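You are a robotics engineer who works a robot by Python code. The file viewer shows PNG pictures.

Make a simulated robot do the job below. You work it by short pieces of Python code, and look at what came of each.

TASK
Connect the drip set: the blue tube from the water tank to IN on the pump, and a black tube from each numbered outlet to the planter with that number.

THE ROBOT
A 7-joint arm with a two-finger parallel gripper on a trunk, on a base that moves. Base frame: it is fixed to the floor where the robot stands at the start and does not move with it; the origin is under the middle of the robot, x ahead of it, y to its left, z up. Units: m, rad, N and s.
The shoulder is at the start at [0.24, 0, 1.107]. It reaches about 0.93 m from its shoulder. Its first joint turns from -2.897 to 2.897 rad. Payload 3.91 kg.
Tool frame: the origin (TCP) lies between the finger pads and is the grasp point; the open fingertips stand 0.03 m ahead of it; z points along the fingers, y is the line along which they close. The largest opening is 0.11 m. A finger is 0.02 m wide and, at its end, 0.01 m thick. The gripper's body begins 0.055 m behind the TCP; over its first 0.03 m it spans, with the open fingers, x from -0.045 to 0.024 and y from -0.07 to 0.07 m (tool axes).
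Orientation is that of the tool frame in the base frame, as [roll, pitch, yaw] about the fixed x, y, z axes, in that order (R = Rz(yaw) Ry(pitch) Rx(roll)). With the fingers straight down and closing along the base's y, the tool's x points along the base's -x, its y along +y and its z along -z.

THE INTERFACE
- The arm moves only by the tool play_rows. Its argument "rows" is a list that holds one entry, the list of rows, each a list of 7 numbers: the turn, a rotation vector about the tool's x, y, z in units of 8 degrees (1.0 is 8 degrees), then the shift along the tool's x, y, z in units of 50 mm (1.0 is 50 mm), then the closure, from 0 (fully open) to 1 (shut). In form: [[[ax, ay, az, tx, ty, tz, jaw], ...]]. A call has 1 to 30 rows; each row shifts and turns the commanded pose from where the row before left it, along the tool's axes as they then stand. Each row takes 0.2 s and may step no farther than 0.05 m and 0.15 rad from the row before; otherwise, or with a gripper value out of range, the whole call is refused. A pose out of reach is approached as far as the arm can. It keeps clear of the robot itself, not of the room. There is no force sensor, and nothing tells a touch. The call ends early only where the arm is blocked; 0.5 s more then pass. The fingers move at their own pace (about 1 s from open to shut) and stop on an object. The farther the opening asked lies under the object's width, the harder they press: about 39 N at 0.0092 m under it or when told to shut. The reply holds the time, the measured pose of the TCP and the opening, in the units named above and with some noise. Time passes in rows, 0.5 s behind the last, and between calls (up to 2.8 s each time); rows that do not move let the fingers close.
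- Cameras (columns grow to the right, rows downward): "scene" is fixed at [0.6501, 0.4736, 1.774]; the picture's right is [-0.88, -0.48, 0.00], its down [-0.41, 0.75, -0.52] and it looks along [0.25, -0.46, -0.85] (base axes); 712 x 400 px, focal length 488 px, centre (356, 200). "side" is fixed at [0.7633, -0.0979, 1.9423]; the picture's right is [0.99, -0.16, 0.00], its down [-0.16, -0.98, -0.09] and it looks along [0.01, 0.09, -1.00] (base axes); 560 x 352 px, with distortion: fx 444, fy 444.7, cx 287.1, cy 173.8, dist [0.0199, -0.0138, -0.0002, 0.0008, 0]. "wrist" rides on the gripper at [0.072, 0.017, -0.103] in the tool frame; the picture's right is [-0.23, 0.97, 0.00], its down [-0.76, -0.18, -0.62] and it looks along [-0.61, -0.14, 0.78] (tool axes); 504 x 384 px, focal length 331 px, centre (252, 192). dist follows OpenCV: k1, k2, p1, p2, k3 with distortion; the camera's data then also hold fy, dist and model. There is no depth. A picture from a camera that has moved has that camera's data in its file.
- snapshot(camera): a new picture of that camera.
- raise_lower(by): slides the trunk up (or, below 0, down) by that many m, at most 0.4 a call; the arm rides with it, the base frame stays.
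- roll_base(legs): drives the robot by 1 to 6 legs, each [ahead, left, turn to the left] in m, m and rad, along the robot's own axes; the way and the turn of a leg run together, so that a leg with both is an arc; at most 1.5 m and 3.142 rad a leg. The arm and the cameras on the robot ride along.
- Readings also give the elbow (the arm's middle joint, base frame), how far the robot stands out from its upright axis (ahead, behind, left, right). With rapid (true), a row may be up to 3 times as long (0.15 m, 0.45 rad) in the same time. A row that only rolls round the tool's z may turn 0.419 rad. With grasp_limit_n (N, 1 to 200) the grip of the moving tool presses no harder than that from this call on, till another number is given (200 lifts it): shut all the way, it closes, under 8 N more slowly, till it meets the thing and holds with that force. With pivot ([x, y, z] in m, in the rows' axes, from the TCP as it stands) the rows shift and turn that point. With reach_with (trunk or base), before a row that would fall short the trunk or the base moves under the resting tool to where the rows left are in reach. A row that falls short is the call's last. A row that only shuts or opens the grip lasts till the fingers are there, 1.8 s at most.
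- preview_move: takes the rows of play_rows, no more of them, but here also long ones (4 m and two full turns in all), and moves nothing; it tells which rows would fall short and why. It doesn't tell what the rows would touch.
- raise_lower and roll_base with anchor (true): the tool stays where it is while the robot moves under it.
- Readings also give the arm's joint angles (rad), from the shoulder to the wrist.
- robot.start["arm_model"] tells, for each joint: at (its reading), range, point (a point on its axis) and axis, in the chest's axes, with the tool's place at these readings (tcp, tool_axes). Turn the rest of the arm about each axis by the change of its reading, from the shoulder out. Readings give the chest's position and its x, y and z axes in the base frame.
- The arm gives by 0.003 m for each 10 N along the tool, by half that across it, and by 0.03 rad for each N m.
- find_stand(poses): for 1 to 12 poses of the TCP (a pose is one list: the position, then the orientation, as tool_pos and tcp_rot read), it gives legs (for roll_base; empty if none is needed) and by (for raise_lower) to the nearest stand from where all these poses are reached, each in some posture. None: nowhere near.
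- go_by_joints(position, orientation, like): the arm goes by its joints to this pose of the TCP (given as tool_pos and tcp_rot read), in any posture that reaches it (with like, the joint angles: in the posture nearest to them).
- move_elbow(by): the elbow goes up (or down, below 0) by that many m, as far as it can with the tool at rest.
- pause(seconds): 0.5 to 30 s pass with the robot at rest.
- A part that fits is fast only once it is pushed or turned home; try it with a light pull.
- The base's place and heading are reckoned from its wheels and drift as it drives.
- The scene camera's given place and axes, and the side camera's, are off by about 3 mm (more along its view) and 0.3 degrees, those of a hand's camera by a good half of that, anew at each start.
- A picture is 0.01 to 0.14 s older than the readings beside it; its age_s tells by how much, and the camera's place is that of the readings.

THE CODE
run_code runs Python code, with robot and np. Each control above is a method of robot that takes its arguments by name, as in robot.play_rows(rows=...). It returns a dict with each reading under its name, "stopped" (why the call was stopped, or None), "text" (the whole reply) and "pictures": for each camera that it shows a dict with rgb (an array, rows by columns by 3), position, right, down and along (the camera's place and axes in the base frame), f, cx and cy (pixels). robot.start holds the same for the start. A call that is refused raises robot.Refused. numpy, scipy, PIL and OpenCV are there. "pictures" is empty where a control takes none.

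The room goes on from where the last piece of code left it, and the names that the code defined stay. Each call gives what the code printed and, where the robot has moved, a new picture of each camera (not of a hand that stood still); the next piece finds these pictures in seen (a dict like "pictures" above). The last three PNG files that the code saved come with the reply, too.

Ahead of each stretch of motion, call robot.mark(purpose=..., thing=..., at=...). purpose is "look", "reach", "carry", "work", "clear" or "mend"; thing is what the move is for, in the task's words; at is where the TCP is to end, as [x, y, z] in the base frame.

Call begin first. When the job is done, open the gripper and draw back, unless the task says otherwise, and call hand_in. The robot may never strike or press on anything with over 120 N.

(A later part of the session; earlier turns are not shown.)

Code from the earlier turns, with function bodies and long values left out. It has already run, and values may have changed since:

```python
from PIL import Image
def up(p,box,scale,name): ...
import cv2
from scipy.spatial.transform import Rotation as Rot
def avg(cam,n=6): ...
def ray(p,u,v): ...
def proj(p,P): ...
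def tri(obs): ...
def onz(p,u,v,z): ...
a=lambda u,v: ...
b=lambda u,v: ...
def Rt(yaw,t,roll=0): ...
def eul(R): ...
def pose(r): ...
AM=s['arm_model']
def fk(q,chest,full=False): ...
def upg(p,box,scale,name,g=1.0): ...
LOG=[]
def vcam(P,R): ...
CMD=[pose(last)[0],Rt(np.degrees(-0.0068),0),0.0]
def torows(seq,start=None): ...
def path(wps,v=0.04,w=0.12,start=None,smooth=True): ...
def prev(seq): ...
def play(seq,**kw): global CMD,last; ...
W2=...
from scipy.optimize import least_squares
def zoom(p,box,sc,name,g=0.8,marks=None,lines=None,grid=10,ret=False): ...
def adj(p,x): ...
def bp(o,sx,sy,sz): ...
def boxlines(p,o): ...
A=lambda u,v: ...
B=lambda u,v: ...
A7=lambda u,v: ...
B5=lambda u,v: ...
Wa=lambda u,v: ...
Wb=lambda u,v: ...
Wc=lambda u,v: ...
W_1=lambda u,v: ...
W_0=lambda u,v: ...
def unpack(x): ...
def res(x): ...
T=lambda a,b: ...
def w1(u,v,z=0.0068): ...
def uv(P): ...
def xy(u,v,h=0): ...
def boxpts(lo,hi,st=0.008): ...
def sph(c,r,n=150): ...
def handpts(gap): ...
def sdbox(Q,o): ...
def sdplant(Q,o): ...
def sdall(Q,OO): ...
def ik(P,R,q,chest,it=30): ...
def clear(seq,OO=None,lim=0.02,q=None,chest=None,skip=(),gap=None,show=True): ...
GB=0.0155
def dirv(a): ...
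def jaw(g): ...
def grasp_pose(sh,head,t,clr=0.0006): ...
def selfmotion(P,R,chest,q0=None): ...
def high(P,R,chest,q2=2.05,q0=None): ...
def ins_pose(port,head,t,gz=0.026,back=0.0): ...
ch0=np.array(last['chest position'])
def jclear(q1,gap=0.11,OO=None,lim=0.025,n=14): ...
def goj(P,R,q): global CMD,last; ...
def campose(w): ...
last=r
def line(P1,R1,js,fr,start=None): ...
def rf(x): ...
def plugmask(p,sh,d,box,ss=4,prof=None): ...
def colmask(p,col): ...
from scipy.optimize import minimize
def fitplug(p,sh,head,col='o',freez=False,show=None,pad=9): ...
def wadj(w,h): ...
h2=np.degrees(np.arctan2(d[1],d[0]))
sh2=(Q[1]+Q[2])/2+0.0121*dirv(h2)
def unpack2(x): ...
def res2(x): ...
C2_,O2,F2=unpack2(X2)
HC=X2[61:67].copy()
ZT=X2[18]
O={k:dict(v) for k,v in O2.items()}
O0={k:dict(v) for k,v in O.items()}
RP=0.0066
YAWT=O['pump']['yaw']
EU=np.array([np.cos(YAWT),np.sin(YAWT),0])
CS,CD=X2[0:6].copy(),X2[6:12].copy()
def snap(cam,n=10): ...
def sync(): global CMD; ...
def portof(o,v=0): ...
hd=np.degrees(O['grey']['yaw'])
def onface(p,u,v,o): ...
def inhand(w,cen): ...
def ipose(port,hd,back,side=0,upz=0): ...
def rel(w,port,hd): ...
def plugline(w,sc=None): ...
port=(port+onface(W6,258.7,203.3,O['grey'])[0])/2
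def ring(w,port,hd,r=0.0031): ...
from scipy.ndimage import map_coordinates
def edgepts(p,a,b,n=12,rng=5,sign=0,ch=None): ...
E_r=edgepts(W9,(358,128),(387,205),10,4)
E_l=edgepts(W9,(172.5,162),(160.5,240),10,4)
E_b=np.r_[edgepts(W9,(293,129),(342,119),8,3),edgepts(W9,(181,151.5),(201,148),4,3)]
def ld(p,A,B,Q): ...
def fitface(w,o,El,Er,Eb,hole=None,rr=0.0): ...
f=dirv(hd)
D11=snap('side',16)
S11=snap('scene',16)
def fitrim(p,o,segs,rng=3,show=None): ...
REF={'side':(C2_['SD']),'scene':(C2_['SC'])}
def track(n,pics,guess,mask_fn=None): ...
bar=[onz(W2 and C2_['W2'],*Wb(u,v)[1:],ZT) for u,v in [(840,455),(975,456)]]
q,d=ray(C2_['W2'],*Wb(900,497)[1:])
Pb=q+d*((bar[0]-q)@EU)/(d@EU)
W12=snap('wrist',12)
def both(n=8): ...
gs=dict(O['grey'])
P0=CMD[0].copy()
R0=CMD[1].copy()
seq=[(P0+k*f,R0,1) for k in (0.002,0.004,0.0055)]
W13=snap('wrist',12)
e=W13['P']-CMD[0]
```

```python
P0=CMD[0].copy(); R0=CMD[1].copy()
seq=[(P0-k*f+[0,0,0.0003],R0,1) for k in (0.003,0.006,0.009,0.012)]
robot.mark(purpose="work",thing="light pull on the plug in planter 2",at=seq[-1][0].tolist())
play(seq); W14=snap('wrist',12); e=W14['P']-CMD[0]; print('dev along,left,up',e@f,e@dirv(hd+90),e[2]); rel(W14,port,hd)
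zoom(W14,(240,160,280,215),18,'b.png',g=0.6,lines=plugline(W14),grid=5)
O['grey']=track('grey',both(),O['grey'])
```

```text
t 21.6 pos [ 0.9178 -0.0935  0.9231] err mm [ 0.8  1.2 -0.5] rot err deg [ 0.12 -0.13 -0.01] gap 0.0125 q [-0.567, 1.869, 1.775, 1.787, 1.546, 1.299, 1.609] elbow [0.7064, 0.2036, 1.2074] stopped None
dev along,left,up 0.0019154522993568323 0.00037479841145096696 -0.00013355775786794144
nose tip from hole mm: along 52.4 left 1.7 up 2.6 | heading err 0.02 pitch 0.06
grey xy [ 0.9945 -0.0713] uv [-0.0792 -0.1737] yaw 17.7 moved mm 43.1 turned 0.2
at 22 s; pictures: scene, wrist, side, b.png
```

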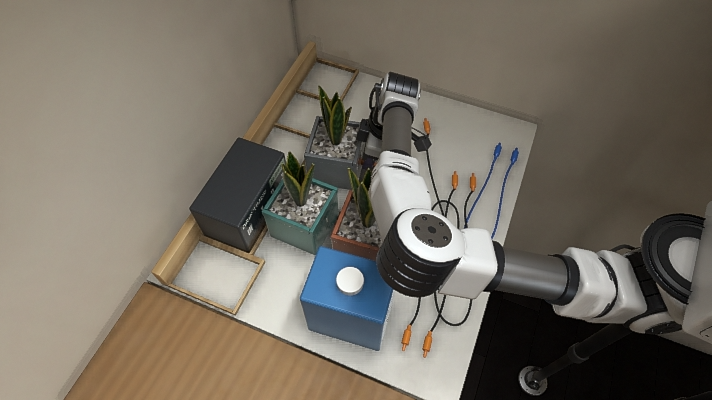

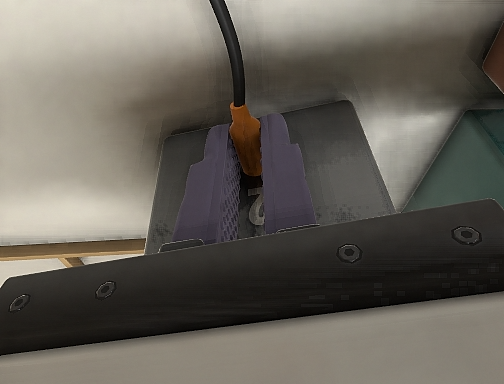

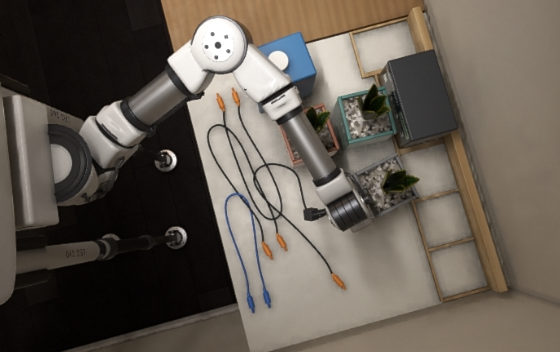

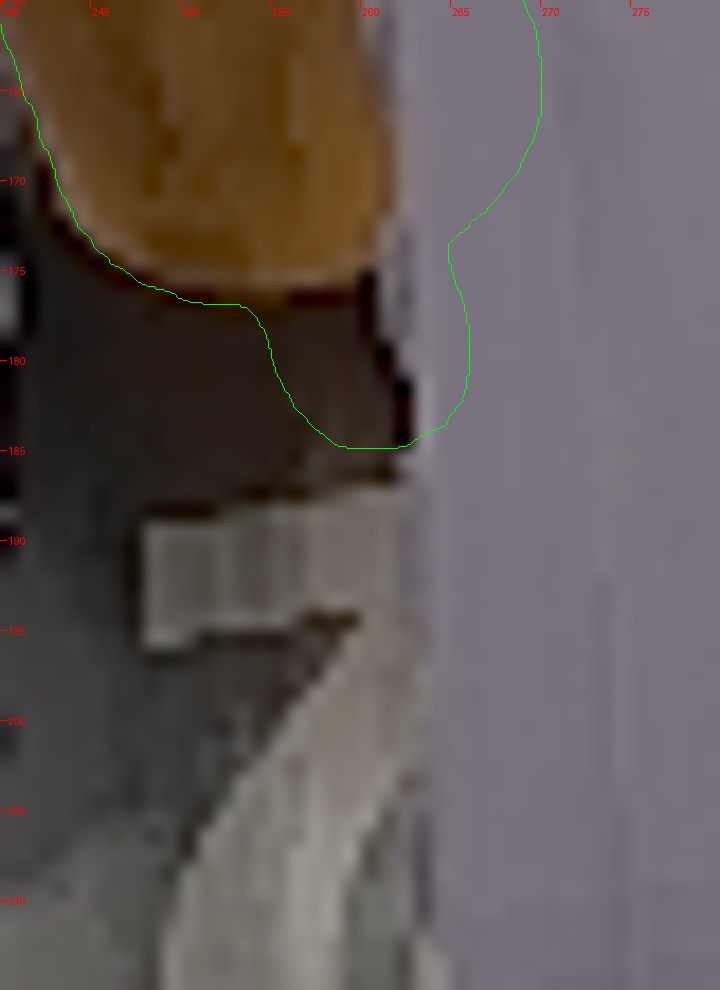

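```python
P0=CMD[0].copy(); R0=CMD[1].copy(); l=dirv(hd+90)
seq=[(P0-k*f-0.4*k*l,Rot.from_euler('z',k*3).as_matrix()@R0,1) for k in (0.003,0.007,0.010,0.0085)]
robot.mark(purpose="work",thing="draw planter 2 back toward its place by the seated plug",at=seq[-1][0].tolist())
play(seq); W15=snap('wrist',12)
zoom(W15,(240,160,280,215),18,'b.png',g=0.6,lines=plugline(W15),grid=5)
O['grey']=track('grey',both(),O['grey'])
def at(n,u,v,yaw):
    p=xy(u,v); return dict(O0[n],x=p[0],y=p[1],yaw=YAWT+np.radians(yaw))
for n in O0: print(n,uv([O0[n]['x'],O0[n]['y'],ZT]),np.degrees(O0[n]['yaw']-YAWT))
OT=dict(O,red=at('red',-0.265,-0.13,30),green=at('green',-0.2,0.012,0),tank=at('tank',-0.213,0.16,3))
Y=np.degrees(YAWT)
def ip(o,v=0,t=13,back=0): return ins_pose(portof(o,v),np.degrees(o['yaw']),t,back=back)
key={'C2':grasp_pose(sh2,h2,10)[:2],'blue2':grasp_pose([0.65,-0.302],-84,22)[:2],'blue1':grasp_pose([0.689,-0.297],-84,10)[:2],'B2':grasp_pose([0.709,-0.188],-70,10)[:2],
'A1':grasp_pose([0.686,0.216],100,10)[:2],'tank':ip(O['tank'],0,22,0.03),'IN':ip(O['pump'],.069,10,.02),'p1':ip(O['pump'],.023,10,.02),'p2':ip(O['pump'],-.023,10,.02),'p3':ip(O['pump'],-.069,10,.02),'greent':ip(OT['green']),'redt':ip(OT['red'])}
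for d_ in [(-0.062,0.07,0.04)]:
    ch=ch0+d_; print('chest',ch)
    for n,(P,R) in key.items():
        q=high(P,R,ch,q2=1.88,q0=[-0.3,1.9,1.8,1.7,1.4,1.2,1.8])
        if q is None: print(n,'none'); continue
        print(n,end=' '); clear([(P,R,0.88)],OO=OT,q=q,chest=ch,skip=[('fingers','table')],lim=0.03)
```

```text
t 22.6 pos [ 0.9128 -0.0985  0.9243] err mm [2.9 2.  0.7] rot err deg [ 0.2  -0.16  0.38] gap 0.0125 q [-0.555, 1.874, 1.777, 1.799, 1.545, 1.307, 1.555] elbow [0.7088, 0.1995, 1.2083] stopped None
grey xy [ 0.987  -0.0756] uv [-0.087  -0.1772] yaw 19.1 moved mm 34.7 turned 1.6
tank [-0.245   0.1348  0.    ] 5.7779327232706335
pump [ 0.0528 -0.      0.    ] 0.0
green [-0.077  -0.0104  0.    ] -2.2559385423950715
red [-0.2154 -0.0172  0.    ] 4.002572090068819
grey [-0.1212 -0.1831  0.    ] 11.808560178202496
chest [0.2302 0.1176 1.1481]
C2 clear mm: {'forearm-redplant': (9, 0), 'elbow-redplant': (12, 0)} ik 0.0 q [0.11 1.88 2.2  1.27 1.08 0.94 2.97] elbow [0.6746 0.0512 1.2365]
blue2 clear mm: {} ik 0.0 q [-0.1   1.88  1.97  2.    1.62  0.73  2.69] elbow [0.6789 0.12   1.2441]
blue1 clear mm: {} ik 0.0 q [0.   1.89 2.   1.78 1.36 0.93 2.93] elbow [0.6769 0.0854 1.246 ]
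B2 clear mm: {'rail-red': (24, 0), 'forearm-redplant': (30, 0)} ik 0.0 q [-0.3   1.89  1.94  2.02  1.51  0.95  2.7 ] elbow [0.6703 0.1901 1.2476]
A1 clear mm: {'rail-tank': (6, 0), 'housing-tank': (26, 0)} ik 0.0 q [-1.16  1.89  1.91  2.26  1.59  1.28  0.34] elbow [0.4993 0.4208 1.2498]
tank clear mm: {} ik 0.0 q [-1.43  1.88  1.82  2.54  2.01  1.09  1.69] elbow [0.414  0.4541 1.2508]
IN clear mm: {'boss-pump': (14, 0), 'cam-tank': (0, 0), 'fingers-pump': (25, 0)} ik 0.0 q [-0.53  1.88  2.19  1.13  1.08  1.04  2.62] elbow [0.6456 0.2702 1.2378]
p1 clear mm: {'boss-pump': (14, 0), 'wrist-greenplant': (28, 0), 'cam-green': (30, 0), 'cam-greenplant': (10, 0), 'fingers-pump': (25, 0), 'forearm-greenplant': (8, 0)} ik 0.0 q [-0.45  1.88  2.19  1.11  1.09  1.05  2.55] elbow [0.6568 0.2453 1.2366]
p2 clear mm: {'rail-grey': (23, 0), 'boss-pump': (14, 0), 'cam-green': (30, 0), 'cam-greenplant': (5, 0), 'fingers-pump': (25, 0), 'forearm-greenplant': (-1, 0)} ik 0.0 q [-0.36  1.88  2.23  1.08  1.05  1.05  2.51] elbow [0.6673 0.2139 1.237 ]
p3 clear mm: {'rail-grey': (9, 0), 'rail-greyplant': (13, 0), 'boss-pump': (14, 0), 'housing-greyplant': (23, 0), 'wrist-greyplant': (11, 0), 'cam-greenplant': (29, 0), 'fingers-pump': (25, 0), 'fingers-grey': (19, 0), 'forearm-greenplant': (1, 0), 'forearm-greyplant': (26, 0), 'elbow-greenplant': (29, 0)} ik 0.0 q [-0.25  1.88  2.27  1.02  1.02  1.06  2.47] elbow [0.676  0.1795 1.2343]
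greent clear mm: {'rail-tank': (27, 0), 'rail-green': (22, 0), 'rail-red': (19, 0), 'boss-green': (20, 0), 'boss-greenplant': (22, 0), 'wrist-greenplant': (24, 0), 'fingers-green': (5, 0)} ik 0.0 q [-0.95  1.88  1.83  2.14  1.67  1.13  1.82] elbow [0.5593 0.3788 1.2487]
redt clear mm: {'rail-red': (22, 0), 'boss-red': (20, 0), 'boss-redplant': (22, 0), 'wrist-redplant': (24, 0), 'fingers-red': (5, 0), 'forearm-redplant': (23, 0)} ik 0.0 q [-0.39  1.88  1.86  2.01  1.59  1.32  0.91] elbow [0.6627 0.2179 1.2493]
at 23 s; pictures: scene, wrist, side, b.png
```

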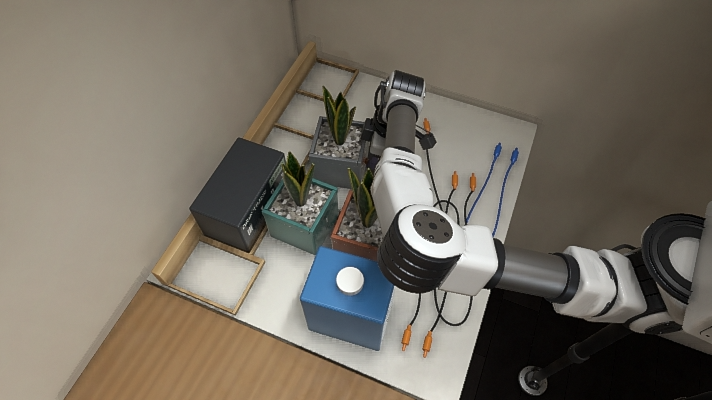

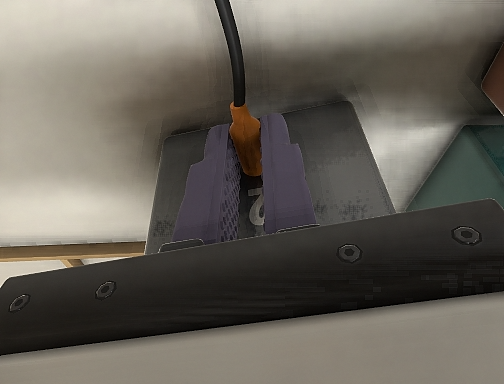

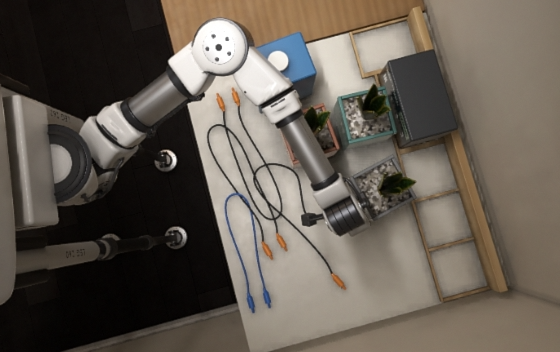

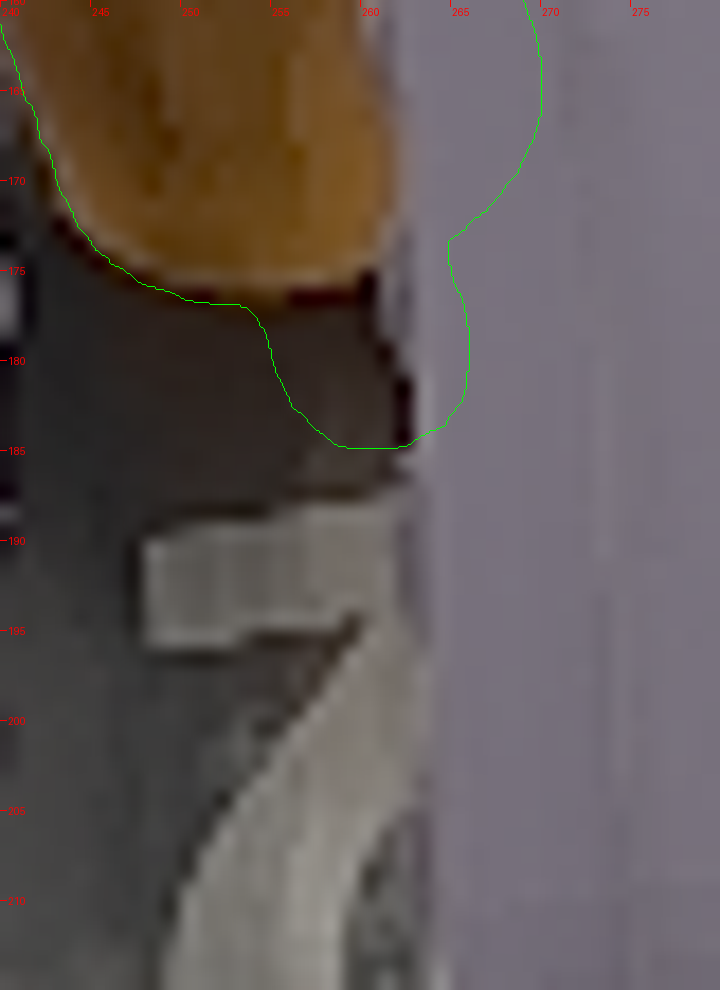

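```python
P0=CMD[0].copy(); R0=CMD[1].copy(); hd=np.degrees(O['grey']['yaw']); f=dirv(hd)
seq=[(P0+k*f,R0,1) for k in (0.003,0.0055)]
robot.mark(purpose="work",thing="press the black tube's plug home in planter 2",at=seq[-1][0].tolist())
play(seq); W16=snap('wrist',12); e=W16['P']-CMD[0]; print('dev along,left,up',e@f,e@dirv(hd+90),e[2])
ims=[zoom(w_,(240,165,270,205),12,'',g=0.6,grid=5,ret=True) for w_ in (W12,W13,W14,W15,W16)]
def strip(ims,name):
    im=Image.new('RGB',(sum(i.width for i in ims),max(i.height for i in ims))); x=0
    for i in ims: im.paste(i,(x,0)); x+=i.width
    im.save(name)
strip(ims,'a.png')
O['grey']=track('grey',both(),O['grey'])
```

```text
t 23.3 pos [ 0.9137 -0.0991  0.9242] err mm [-1.4 -0.4  0.6] rot err deg [-0.12  0.21  0.23] gap 0.0125 q [-0.555, 1.871, 1.775, 1.791, 1.538, 1.307, 1.569] elbow [0.7073, 0.1966, 1.206] stopped None
dev along,left,up -0.0021170995728947415 0.0011255401963482187 -0.0013410285991487525
grey xy [ 0.9877 -0.0757] uv [-0.0863 -0.1774] yaw 19.3 moved mm 35.4 turned 1.8
at 23 s; pictures: scene, wrist, side, a.png
```

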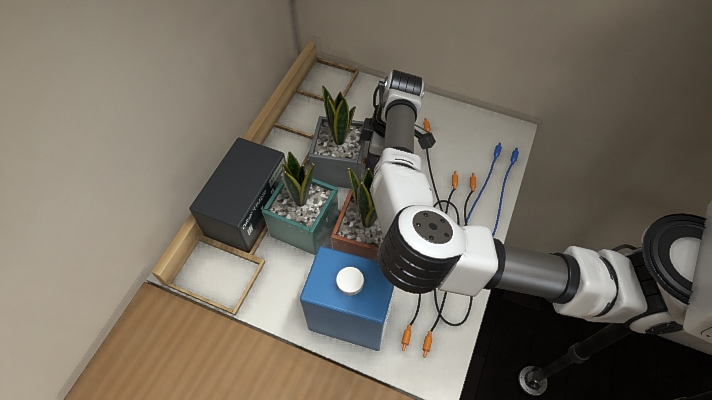

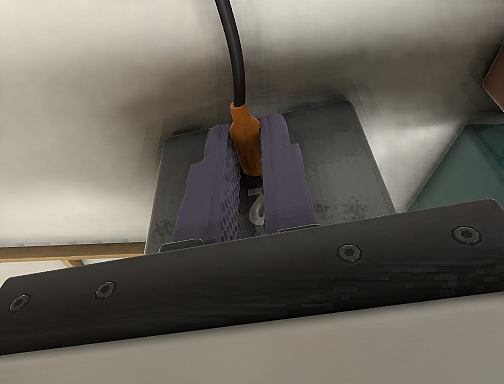

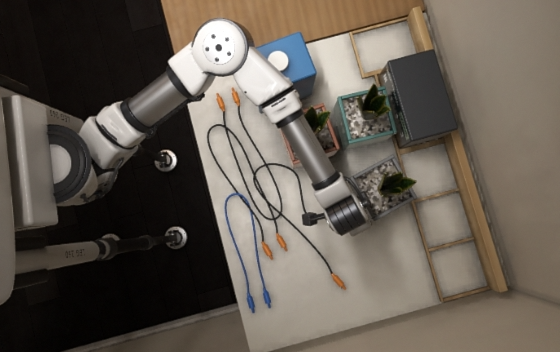

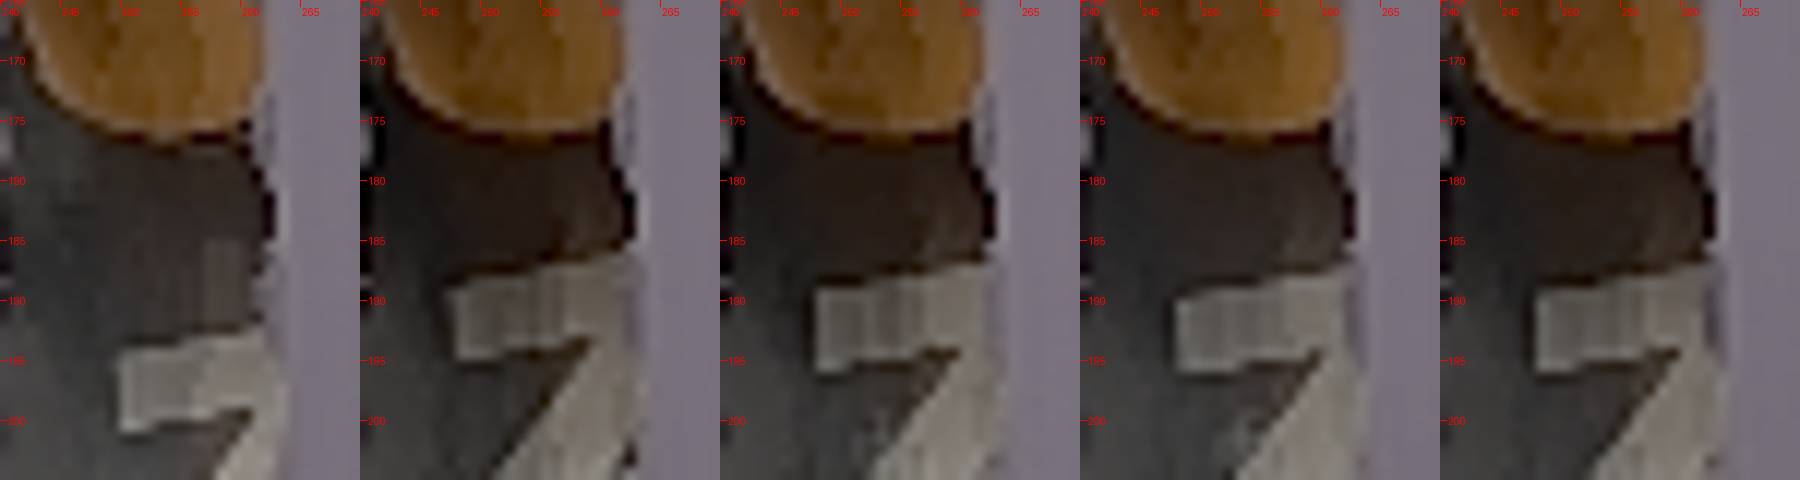

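```python
PH=0.0395
def ipr(o,v=0,t=13,back=0,roll=0,gz=0.027):
    h=np.degrees(o['yaw']); R=Rt(h,t,roll); return portof(o,v)-(GB+back)*dirv(h)-gz*R[:,2],R
ch=np.array(last['chest position'])
for roll in (0,-15,-25,-30):
  for t in (22,):
    P,R=ipr(O['tank'],0,t,0.03,roll); wr=P-0.205*R[:,2]; print(roll,t,wr,np.linalg.norm(wr-ch-[.1,0,0]))
    q=high(P,R,ch,q2=1.88,q0=[-1.4,1.9,1.8,2.4,1.9,1.1,1.7])
    if q is not None: clear([(P,R,0.88)],q=q,lim=0.03)
for dz in (0,0.05):
  print('dz',dz)
  for n in ['C2','blue2','blue1','B2','A1','IN','p1','p2','p3']:
    P,R=key[n]; q=high(P,R,ch+[0,0,dz],q2=1.88,q0=[-0.3,1.9,1.8,1.7,1.4,1.2,1.8])
    print(n,end=' '); clear([(P,R,0.88)],OO=OT if n!='blue2' else O,q=q,chest=ch+[0,0,dz],skip=[('fingers','table')],lim=0.02)
```

```text
0 22 [0.6019 0.1793 1.1128] 0.2473640104383106
-15 22 [0.5909 0.2339 1.1054] 0.2721577612186775
clear mm: {'fingers-table': (29, 0)} ik 0.0 q [-2.01  1.95  1.7   2.57  1.55  0.73  2.33] elbow [0.2806 0.3653 1.237 ]
-25 22 [0.5839 0.2684 1.0926] 0.2926612918962294
clear mm: {'fingers-table': (27, 0)} ik 0.0 q [-2.08  1.87  1.73  2.5   1.33  0.69  2.57] elbow [0.255  0.3659 1.2074]
-30 22 [0.5805 0.2847 1.0839] 0.30366672939877887
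clear mm: {'fingers-table': (26, 0)} ik 0.0 q [-2.1   1.87  1.76  2.47  1.18  0.64  2.72] elbow [0.2497 0.3637 1.2071]
dz 0
C2 clear mm: {'forearm-redplant': (-16, 0), 'elbow-redplant': (-16, 0)} ik 0.0 q [-0.23  1.87  1.89  1.7   1.37  1.07  2.72] elbow [0.7388 0.0918 1.2033]
blue2 clear mm: {} ik 0.0 q [-0.33  1.88  1.8   2.33  1.72  0.87  2.54] elbow [0.7311 0.1252 1.2092]
blue1 clear mm: {'forearm-redplant': (11, 0), 'elbow-redplant': (-10, 0)} ik 0.0 q [-0.24  1.88  1.79  2.13  1.49  1.07  2.75] elbow [0.7368 0.0966 1.2079]
B2 clear mm: {'forearm-redplant': (20, 0)} ik 0.0 q [-0.58  1.88  1.76  2.33  1.56  1.07  2.62] elbow [0.7012 0.206  1.2098]
A1 clear mm: {'rail-tank': (6, 0)} ik 0.0 q [-1.53  1.89  1.75  2.41  1.58  1.37  0.53] elbow [0.4423 0.3894 1.2126]
IN clear mm: {'boss-pump': (14, 0), 'cam-tank': (0, 0)} ik 0.0 q [-0.87  1.89  1.92  1.41  1.29  1.15  2.57] elbow [0.6426 0.289  1.2071]
p1 clear mm: {'boss-pump': (14, 0), 'cam-greenplant': (10, 0), 'forearm-greenplant': (7, 0)} ik 0.0 q [-0.8   1.88  1.91  1.43  1.31  1.16  2.48] elbow [0.6586 0.2713 1.2071]
p2 clear mm: {'boss-pump': (14, 0), 'cam-greenplant': (5, 0), 'forearm-greenplant': (-7, 0)} ik 0.0 q [-0.72  1.88  1.91  1.42  1.32  1.17  2.4 ] elbow [0.6754 0.25   1.2065]
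p3 clear mm: {'rail-grey': (9, 0), 'rail-greyplant': (13, 0), 'boss-pump': (14, 0), 'wrist-greyplant': (11, 0), 'fingers-grey': (19, 0), 'forearm-greenplant': (-7, 0), 'elbow-greenplant': (15, 0)} ik 0.0 q [-0.63  1.88  1.91  1.41  1.33  1.18  2.33] elbow [0.6921 0.2251 1.2052]
dz 0.05
C2 clear mm: {'forearm-redplant': (5, 0), 'elbow-redplant': (15, 0)} ik 0.0 q [-0.17  1.87  2.04  1.69  1.37  0.93  2.71] elbow [0.7417 0.0733 1.2496]
blue2 clear mm: {} ik 0.0 q [-0.26  1.87  1.96  2.3   1.88  0.77  2.44] elbow [0.738  0.1039 1.2498]
blue1 clear mm: {'elbow-redplant': (13, 0)} ik 0.0 q [-0.18  1.87  1.94  2.12  1.57  0.95  2.71] elbow [0.7411 0.0783 1.2502]
B2 clear mm: {'forearm-redplant': (19, 0)} ik 0.0 q [-0.51  1.88  1.93  2.31  1.68  0.96  2.56] elbow [0.7123 0.1871 1.2534]
A1 clear mm: {'rail-tank': (6, 0)} ik 0.0 q [-1.46  1.88  1.93  2.39  1.7   1.26  0.48] elbow [0.4657 0.3873 1.2558]
IN clear mm: {'boss-pump': (14, 0), 'cam-tank': (0, 0)} ik 0.0 q [-0.82  1.87  2.05  1.41  1.27  1.03  2.57] elbow [0.653  0.2814 1.248 ]
p1 clear mm: {'boss-pump': (14, 0), 'cam-greenplant': (10, 0), 'forearm-greenplant': (12, 0)} ik 0.0 q [-0.75  1.87  2.04  1.42  1.29  1.03  2.48] elbow [0.6686 0.2623 1.2493]
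p2 clear mm: {'boss-pump': (14, 0), 'cam-greenplant': (5, 0), 'forearm-greenplant': (3, 0)} ik 0.0 q [-0.67  1.87  2.04  1.42  1.3   1.04  2.39] elbow [0.6847 0.24   1.2493]
p3 clear mm: {'rail-grey': (9, 0), 'rail-greyplant': (13, 0), 'boss-pump': (14, 0), 'wrist-greyplant': (11, 0), 'fingers-grey': (19, 0), 'forearm-greenplant': (5, 0)} ik 0.0 q [-0.59  1.87  2.05  1.4   1.3   1.05  2.32] elbow [0.7005 0.2144 1.248 ]
at 23 s; pictures: none, as the robot has not moved
```

```python
robot.mark(purpose="clear",thing="plug in planter 2",at=(CMD[0]+[-0.06,0,0.055]).tolist())
play([(CMD[0]-0.002*f,CMD[1],jaw(0.032)),(CMD[0]-0.002*f,CMD[1],jaw(0.032))])
Wrel=snap('wrist',12)
r=robot.raise_lower(by=0.055); last=r; print(r['text'])
r=robot.roll_base(legs=[[-0.06,0,0]]); last=r; print(r['text'])
sync(); W17=snap('wrist',12)
zoom(Wrel,(190,80,330,240),6,'a.png',g=0.6)
zoom(W17,(140,60,400,260),4,'b.png',g=0.6,lines=boxlines(W17,O['grey']))
```

```text
t 23.9 pos [ 0.9149 -0.0998  0.9233] err mm [ 1.6 -0.5 -0.3] rot err deg [-0.05  0.36  0.31] gap 0.0323 q [-0.555, 1.869, 1.775, 1.789, 1.538, 1.307, 1.571] elbow [0.7073, 0.1966, 1.206] stopped None
time_s: 25.1
tool_pos: [0.914, -0.0996, 0.9778]
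tcp_rot: [-3.141, 0.216, -2.804]
finger_gap: 0.0323
joint angles: [-0.557, 1.862, 1.766, 1.791, 1.545, 1.318, 1.569]
elbow: [0.7054, 0.2003, 1.2582]
trunk travel left (down, up): [-0.677, 0.005]
robot x, y, heading: [0.1533, 0.0456, -0.014]
stands out: [0.796, 0.34, 0.34, 0.34]
chest position: [0.2939, 0.0479, 1.1604]
chest axes: [[1.0, -0.0068, -0.0004], [0.0068, 1.0, 0.0], [0.0004, 0.0, 1.0]]
time_s: 26.4
tool_pos: [0.854, -0.0982, 0.979]
tcp_rot: [-3.139, 0.217, -2.808]
finger_gap: 0.0323
joint angles: [-0.559, 1.864, 1.765, 1.791, 1.545, 1.318, 1.569]
elbow: [0.6469, 0.2009, 1.2586]
trunk travel left (down, up): [-0.675, 0.007]
robot x, y, heading: [0.0915, 0.0498, -0.009]
stands out: [0.796, 0.34, 0.34, 0.34]
chest position: [0.2335, 0.0477, 1.1607]
chest axes: [[1.0, -0.0074, 0.0008], [0.0074, 1.0, 0.0], [-0.0008, 0.0, 1.0]]
sync mm [-59.1   0.4  55. ] deg [-0.17  0.39  0.05]
at 26 s; pictures: scene, wrist, side, a.png, b.png
```

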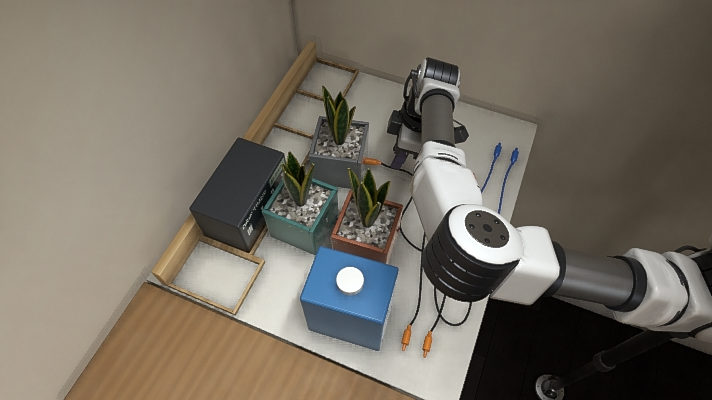

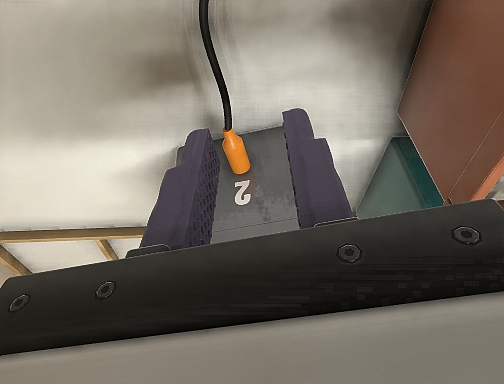

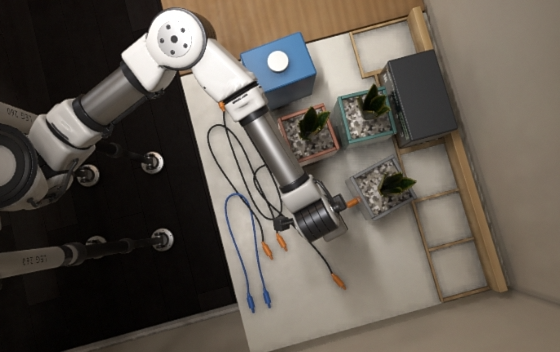

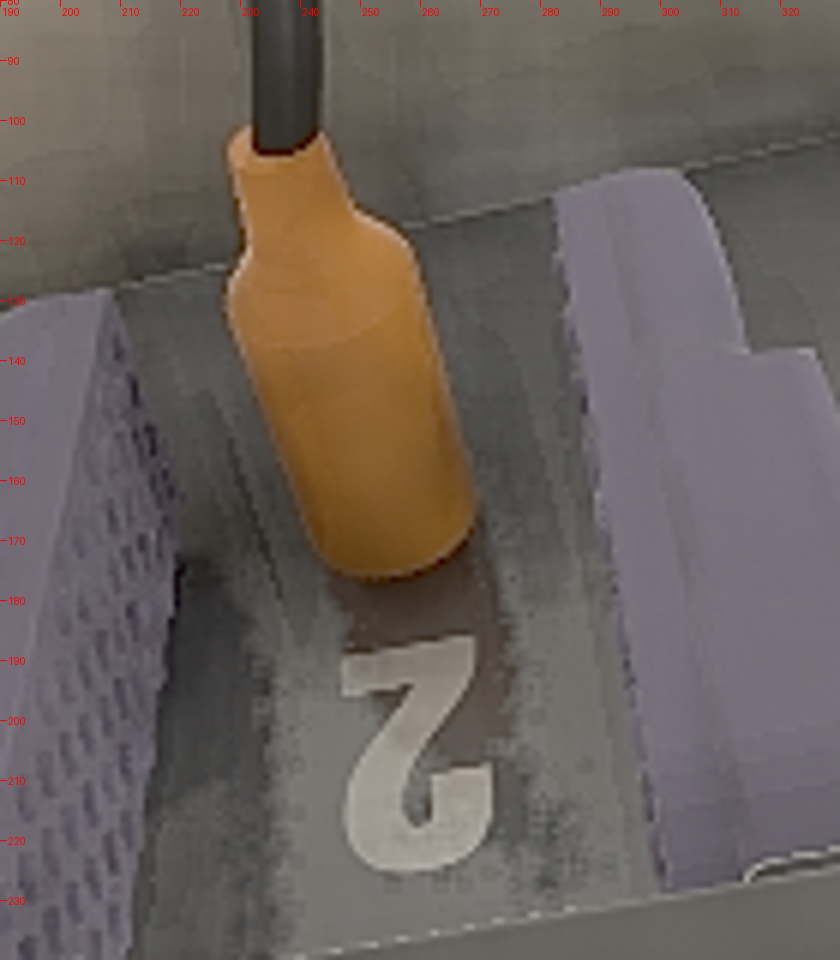

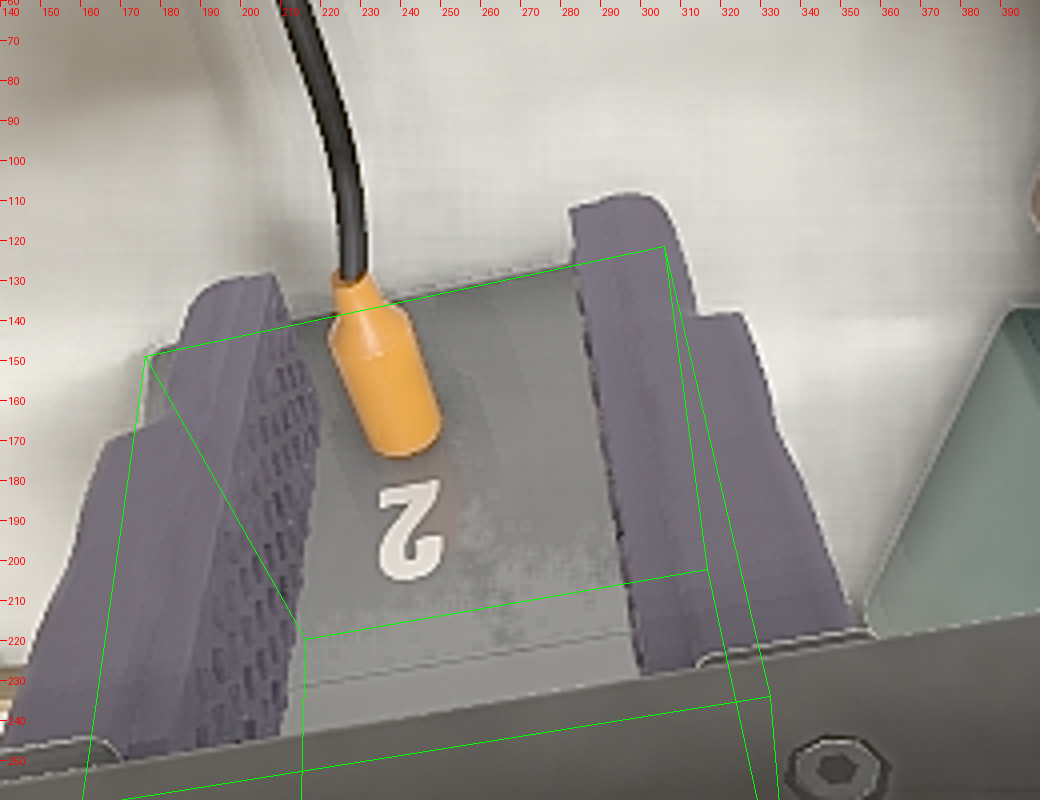

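```python
_ik0=ik
def jac(q,chest):
    p,_=fk(q,chest); J=np.zeros((6,7)); Rr=np.eye(3);t=np.zeros(3)
    for i in range(7):
        a=np.array(AM['axis'][i]);a/=np.linalg.norm(a);pp=np.array(AM['point'][i])
        aw=Rr@a;pw=Rr@pp+t+chest; J[:,i]=np.r_[np.cross(aw,p-pw),aw]
        Ri=Rot.from_rotvec(a*(q[i]-AM['at'][i])).as_matrix(); t=t+Rr@(pp-Ri@pp);Rr=Rr@Ri
    return J
def ik(P,R,q,chest,it=30):
    q,e=_ik0(P,R,q,chest,it)
    if it==30:
        n=np.linalg.svd(jac(q,chest))[2][-1]; n*=np.sign(n[1]); ex=max(q[1]-1.87,0)/max(abs(n[1]),.2)
        if n[6]>0.05: ex=max(ex,(q[6]-2.8)/n[6])
        if ex>0: q,e=_ik0(P,R,q-0.3*min(ex,.3)*n,chest)
    return q,e
def grasp_pose(sh,head,t,clr=0.0008):
    R=Rt(head,t); G=np.array([sh[0],sh[1],ZT+RP])-GB*dirv(head)
    gz=0.0312-(RP-clr-0.0098*np.sin(np.radians(t)))/np.cos(np.radians(t))
    return G-gz*R[:,2],R,gz
head=-83.8; sh=F2['blue2']+0.0121*dirv(head)
Pg,Rg,gz=grasp_pose(sh,head,24); Pp=Pg-0.035*Rg[:,2]
seq=path([((0.76,-0.19,0.975),Rt(-30,18),jaw(.03)),(Pp,Rg,jaw(0.03))],v=0.04,w=0.135); clear(seq,lim=0.04); prev(seq)
```

```text
clear mm: {'fingers-table': (34, 13)} ik 0.0 q [-0.45  1.71  1.79  2.23  1.75  0.92  2.76] elbow [0.6708 0.1711 1.2033]
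14 rows: every row is in reach
at 26 s; pictures: scene, wrist, side
```

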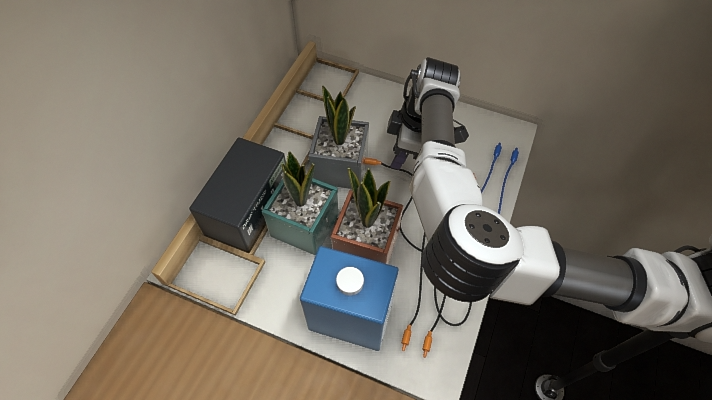

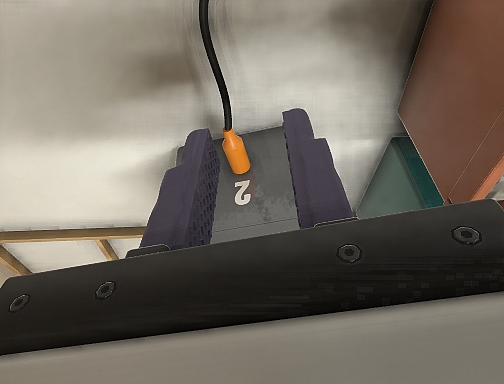

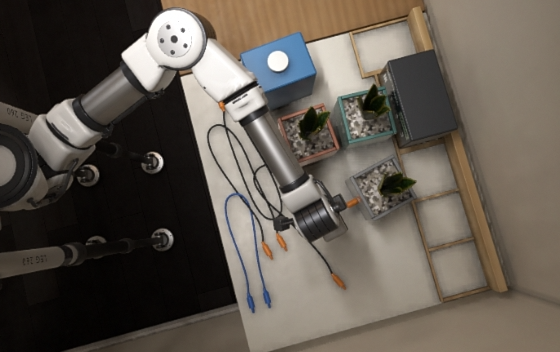

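```python
robot.mark(purpose="reach",thing="plug of the blue tube",at=Pg.tolist())
play(seq); sync(); Wp=snap('wrist')
s_,h_,c_=fitplug(Wp,sh,head,col='b',show='a.png'); print(s_-sh,h_,c_)
```

```text
t 29.6 pos [ 0.6456 -0.259   0.9219] err mm [ 1.8  0.6 -1.5] rot err deg [ 0.06 -0.08  0.15] gap 0.0302 q [-0.454, 1.719, 1.799, 2.234, 1.754, 0.908, 2.754] elbow [0.6699, 0.1707, 1.2067] stopped None
sync mm [ 0.8  1.5 -3.1] deg [ 0.03  0.04 -0.07]
[-0.0012 -0.0001  0.    ] -83.66799424010782 216.58158407852295
at 30 s; pictures: scene, wrist, side, a.png
```

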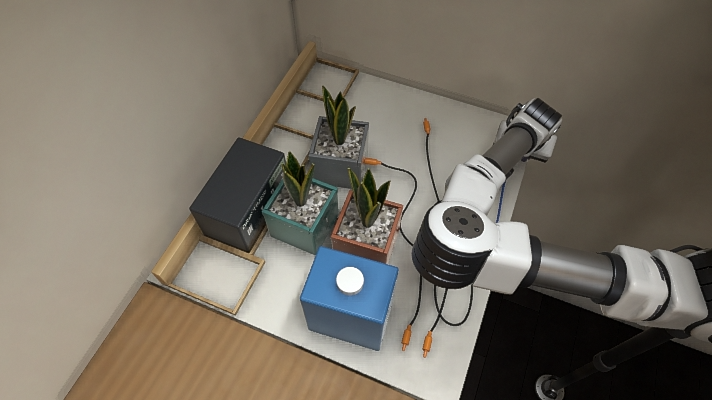

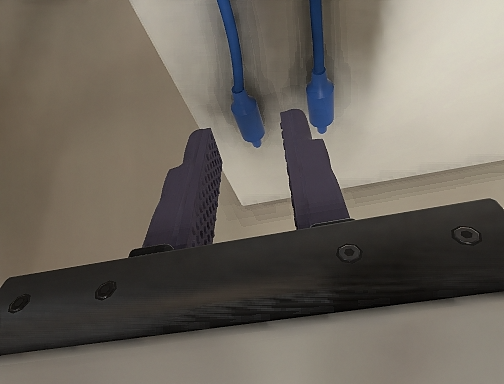

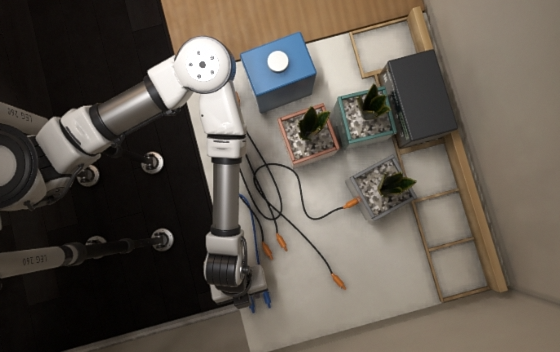

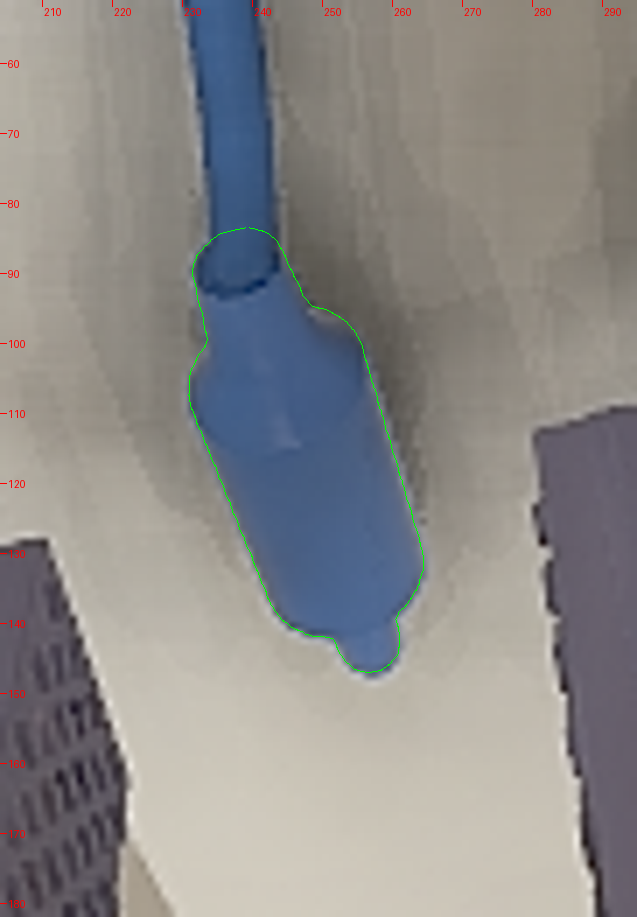

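```python
ch1=np.mean([r['chest position'] for r in LOG[:-1] if abs(r['chest position'][0]-0.293)<0.01 and r['chest position'][2]<1.12],0); print(ch1)
Rc=Rot.from_euler('z',-0.0068).as_matrix()
for r in LOG[:-1]:
    P,R=fk(r['joint angles'],np.zeros(3)); P=Rc@P+ch1
    print(r['time_s'],np.round((np.array(r['tool_pos'])-P)*1e3,1),r['chest position'],r['trunk travel left (down, up)'])
```

```text
[0.293  0.0476 1.1068]
1.7 [-0.7 -0.6  0.2] [0.2923, 0.0484, 1.1061] [-0.622, 0.06]
3.8 [0.2 0.5 0.4] [0.2922, 0.0476, 1.1081] [-0.622, 0.06]
6.9 [1.  0.9 0.6] [0.2923, 0.0476, 1.1076] [-0.622, 0.06]
8.2 [-0.3  0.7 -1.9] [0.2943, 0.0476, 1.1061] [-0.622, 0.06]
10.2 [-0.2  0.3 -0.1] [0.2932, 0.0478, 1.1067] [-0.622, 0.06]
10.9 [-0.2  0.3 -0.2] [0.2933, 0.0477, 1.1066] [-0.622, 0.06]
13.7 [-0.8 -0.3 -0.6] [0.2939, 0.0478, 1.1066] [-0.622, 0.06]
14.8 [1.5 0.3 1.2] [0.2938, 0.0478, 1.1066] [-0.622, 0.06]
16.1 [-0.1  1.4  0.7] [0.2926, 0.0475, 1.107] [-0.622, 0.06]
17.2 [ 0.3 -0.5  0.6] [0.2927, 0.0475, 1.1069] [-0.622, 0.06]
18.2 [0.3 0.1 1.3] [0.2928, 0.0474, 1.1069] [-0.622, 0.06]
19.7 [-0.1 -0.1  1. ] [0.2923, 0.0473, 1.107] [-0.622, 0.06]
20.4 [-0.2  1.3  1.5] [0.2924, 0.0475, 1.107] [-0.622, 0.06]
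21.6 [-0.6 -0.4 -0.4] [0.2937, 0.0474, 1.1059] [-0.622, 0.06]
22.6 [0.6 0.2 1. ] [0.2934, 0.0474, 1.106] [-0.622, 0.06]
23.3 [ 0.2 -0.3  0.7] [0.293, 0.047, 1.1071] [-0.622, 0.06]
23.9 [ 0.9 -1.1  0.3] [0.2923, 0.0478, 1.1068] [-0.622, 0.06]
at 30 s; pictures: none, as the robot has not moved
```

```python
def est(raw=None):
    raw=raw or robot.snapshot(camera='wrist')['pictures']['wrist']
    Pc,Rc_=campose(raw); Pt,Rt_=pose(last); A_=np.array(last['chest axes']).T
    P,R=fk(last['joint angles'],np.zeros(3)); P=A_@P+last['chest position']+[0,0.0002,0.0003]; R=A_@R
    Rm=Rot.from_matrix([R,Rt_,Rc_]).mean([.4,.3,.3]).as_matrix()
    return .55*P+.3*Pt+.15*Pc,Rm,np.round(np.array([Pt-P,Pc-P])*1e3,1)
def snap(cam,n=10):
    p=avg(cam,n)
    if cam=='scene': return adj(p,CS)
    if cam=='side': return adj(p,CD)
    P,R,_=est(p); q=dict(p,**{k:v for k,v in vcam(P,R).items() if k in('position','right','down','along')})
    q=adj(q,np.r_[R@HC[:3],R@HC[3:6]]); q['P'],q['R']=P,R; q['raw']=p; return q
def sync():
    global CMD
    P,R,d=est()
    print('sync mm',np.round((P-CMD[0])*1e3,1),'deg',np.round(np.degrees(Rot.from_matrix(R@CMD[1].T).as_rotvec()),2),'src',d.tolist()); CMD=[P,R,CMD[2]]
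sync(); Wp=snap('wrist'); s_,h_,c_=fitplug(Wp,sh,head,col='b'); print(s_-sh,h_)
Pg,Rg,gz=grasp_pose(s_,h_,24,clr=0.0012)
robot.mark(purpose="reach",thing="plug of the blue tube",at=Pg.tolist())
play(line(Pg,Rg,jaw(0.03),[.3,.62,.87,1])); sync(); Wg0=snap('wrist')
s2,h2_,c_=fitplug(Wg0,s_,h_,col='b',show='a.png'); print(s2-s_,h2_,'lowest corner',(Wg0['P']+Wg0['R']@[0.0098,0,0.0312])[2]-ZT)
print(inhand(Wg0,s2-0.0121*dirv(h2_)))
```

```text
sync mm [ 0.7 -0.6  1.2] deg [ 0.04 -0.08  0.16] src [[0.4, -0.2, 0.3], [-0.7, 0.6, -1.3]]
[-0.0002 -0.0022  0.    ] -83.18382085842782
t 30.6 pos [ 0.6458 -0.2768  0.8913] err mm [ 1.1 -1.  -0.5] rot err deg [ 0.18 -0.12 -0.04] gap 0.0301 q [-0.389, 1.67, 1.861, 2.185, 1.84, 0.89, 2.705] elbow [0.6803, 0.1497, 1.184] stopped None
sync mm [ 0.9 -0.1 -0.3] deg [ 0.12 -0.07 -0.05] src [[0.2, -1.3, -0.5], [-0.2, 0.2, -0.9]]
[ 0.0003 -0.0002  0.    ] -83.10008057087632 lowest corner 0.0008512237303064385
(array([-0.0144,  0.    ,  0.0356]), array([-0.9143,  0.    ,  0.405 ]))
at 31 s; pictures: scene, wrist, side, a.png
```

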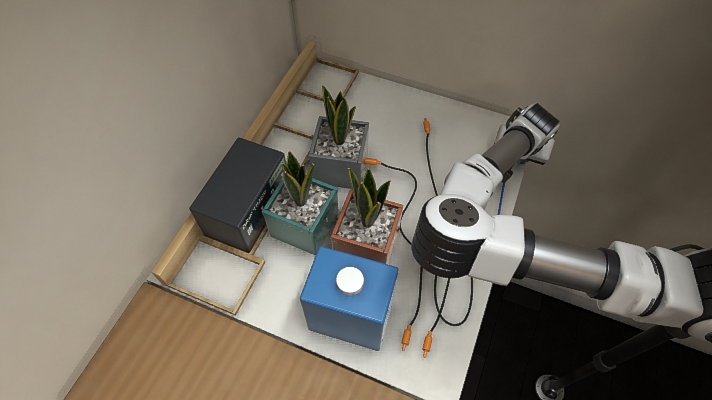

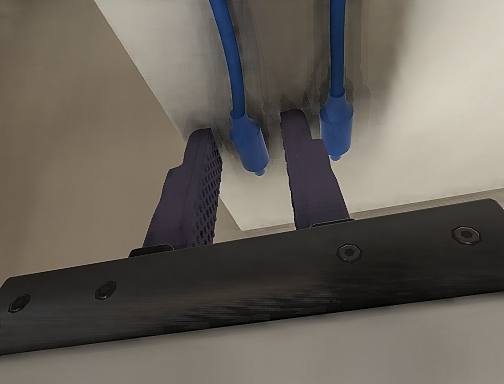

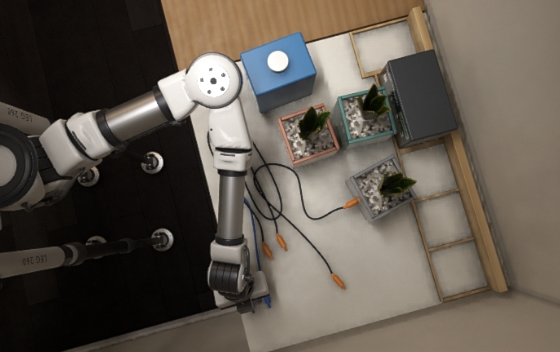

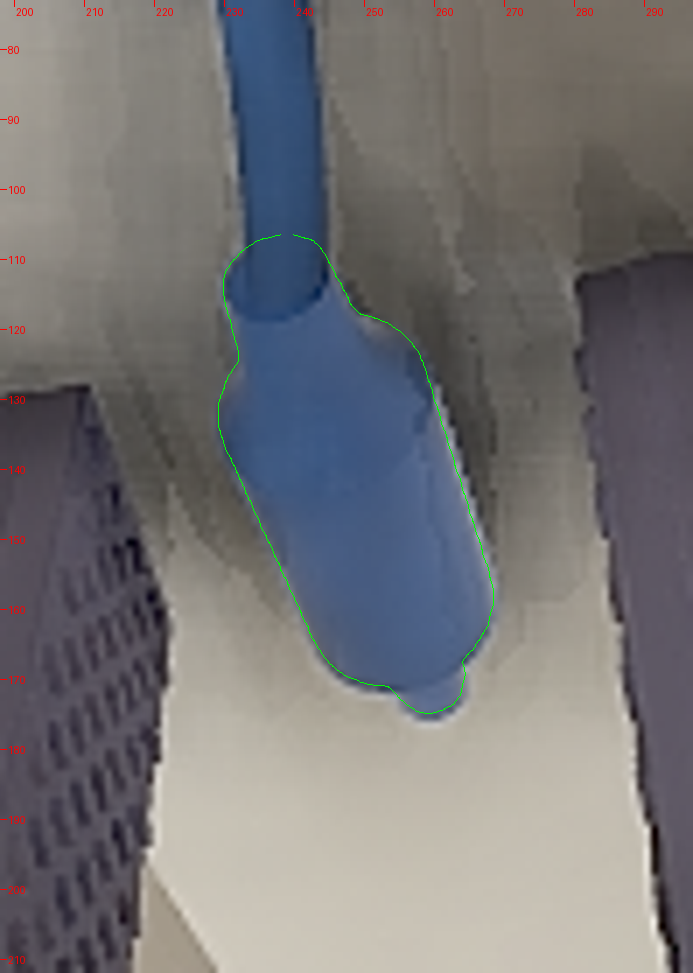

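```python
def fitplug(p,sh,head,col='o',freez=False,show=None,pad=9,cut=-0.030):
    sh=np.array(sh,float)
    for it in range(2):
        pts=proj(p,np.array([sh+k*dirv(head) for k in (0.016,-0.037)])); 
        rad=p['f']*RP/np.linalg.norm(sh-p['position']); H,Wd=p['rgb'].shape[:2]
        box=[int(max(0,pts[:,0].min()-rad-pad)),int(max(0,pts[:,1].min()-rad-pad)),int(min(Wd,pts[:,0].max()+rad+pad)),int(min(H,pts[:,1].max()+rad+pad))]
        M=colmask(p,col)[box[1]:box[3],box[0]:box[2]]
        a_,b_=proj(p,sh+cut*dirv(head)),proj(p,sh); U,V=np.meshgrid(np.arange(box[0],box[2])+.5,np.arange(box[1],box[3])+.5)
        Wt=((U-a_[0])*(b_-a_)[0]+(V-a_[1])*(b_-a_)[1]>0)
        def st(x): return sh+np.r_[x[:2],x[3] if freez else 0]*1e-3,head+x[2]*2
        def c(x):
            s_,h=st(x); m=plugmask(p,s_,dirv(h),box); return (Wt*(m-M)**2).sum()
        x=np.zeros(4 if freez else 3)
        for sc in ((2.5,0.6) if it==0 else (0.6,)):
            x=minimize(c,x,method='Nelder-Mead',options=dict(initial_simplex=np.r_[[x],x+sc*np.eye(len(x))],xatol=.02,fatol=.05)).x
        cc=c(x); sh,head=st(x)
    if show:
        m=plugmask(p,sh,dirv(head),box); cs=cv2.findContours((cv2.resize(m,None,fx=8,fy=8)>.5).astype(np.uint8),cv2.RETR_EXTERNAL,cv2.CHAIN_APPROX_SIMPLE)[0]
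        zoom(p,(box[0]-15,box[1]-15,box[2]+15,box[3]+15),7,show,lines=[(k[:,0]+.5)/8+box[:2] for k in cs],g=0.7)
    return sh,head,cc
s2,h2_,c_=fitplug(Wg0,s_,h_,col='b'); print(s2-s_,h2_,inhand(Wg0,s2-0.0121*dirv(h2_)))
HS,HD=inhand(Wg0,s2-0.0121*dirv(h2_))
def shift(o,k): d=dirv(np.degrees(o['yaw'])); return dict(o,x=o['x']+k*d[0],y=o['y']+k*d[1])
print(onface(C2_['W2'],*Wc(823,388)[1:],shift(O['tank'],-0.002)),onface(C2_['W2'],*Wb(455,300)[1:],shift(O0['grey'],-0.002)),onface(C2_['W2'],*Wa(750,326)[1:],shift(O0['red'],-0.002)))
port=portof(shift(O['tank'],-0.002)); hd=np.degrees(O['tank']['yaw'])
Ppre,Rin=ipose(port,hd,0.013+0.018,side=0.008,upz=0.001)
st=[CMD[0]-[0,0,0.0005],CMD[1],1.0]
seq=path([(st[0]+[0.006,0.03,0.045],Rt(-80,24),1),((0.69,-0.05,0.975),Rt(-42,24),1),((0.685,0.12,0.95),Rt(-5,24),1),(Ppre,Rin,1)],v=0.04,w=0.12,start=st); clear(seq,gap=0.013,lim=0.03); prev(seq)
```

```text
[ 0.0005 -0.0009  0.    ] -82.76056859525461 (array([-0.0151,  0.    ,  0.0359]), array([-0.9143,  0.    ,  0.405 ]))
(array([0.7302, 0.2028, 0.8968]), np.float64(-0.002479832396994119), np.float64(0.03868545834246495)) (array([ 0.8999, -0.1019,  0.8966]), np.float64(-0.0001310227837359056), np.float64(0.03842991117679395)) (array([0.788 , 0.0601, 0.8968]), np.float64(-0.0013609881182007836), np.float64(0.03862934765817028))
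clear mm: {'fingers-table': (25, 0)} ik 0.0 q [-1.68  1.82  1.84  2.5   2.04  1.01  1.96] elbow [0.3281 0.4003 1.2414]
15 rows: every row is in reach
at 31 s; pictures: scene, wrist, side
```

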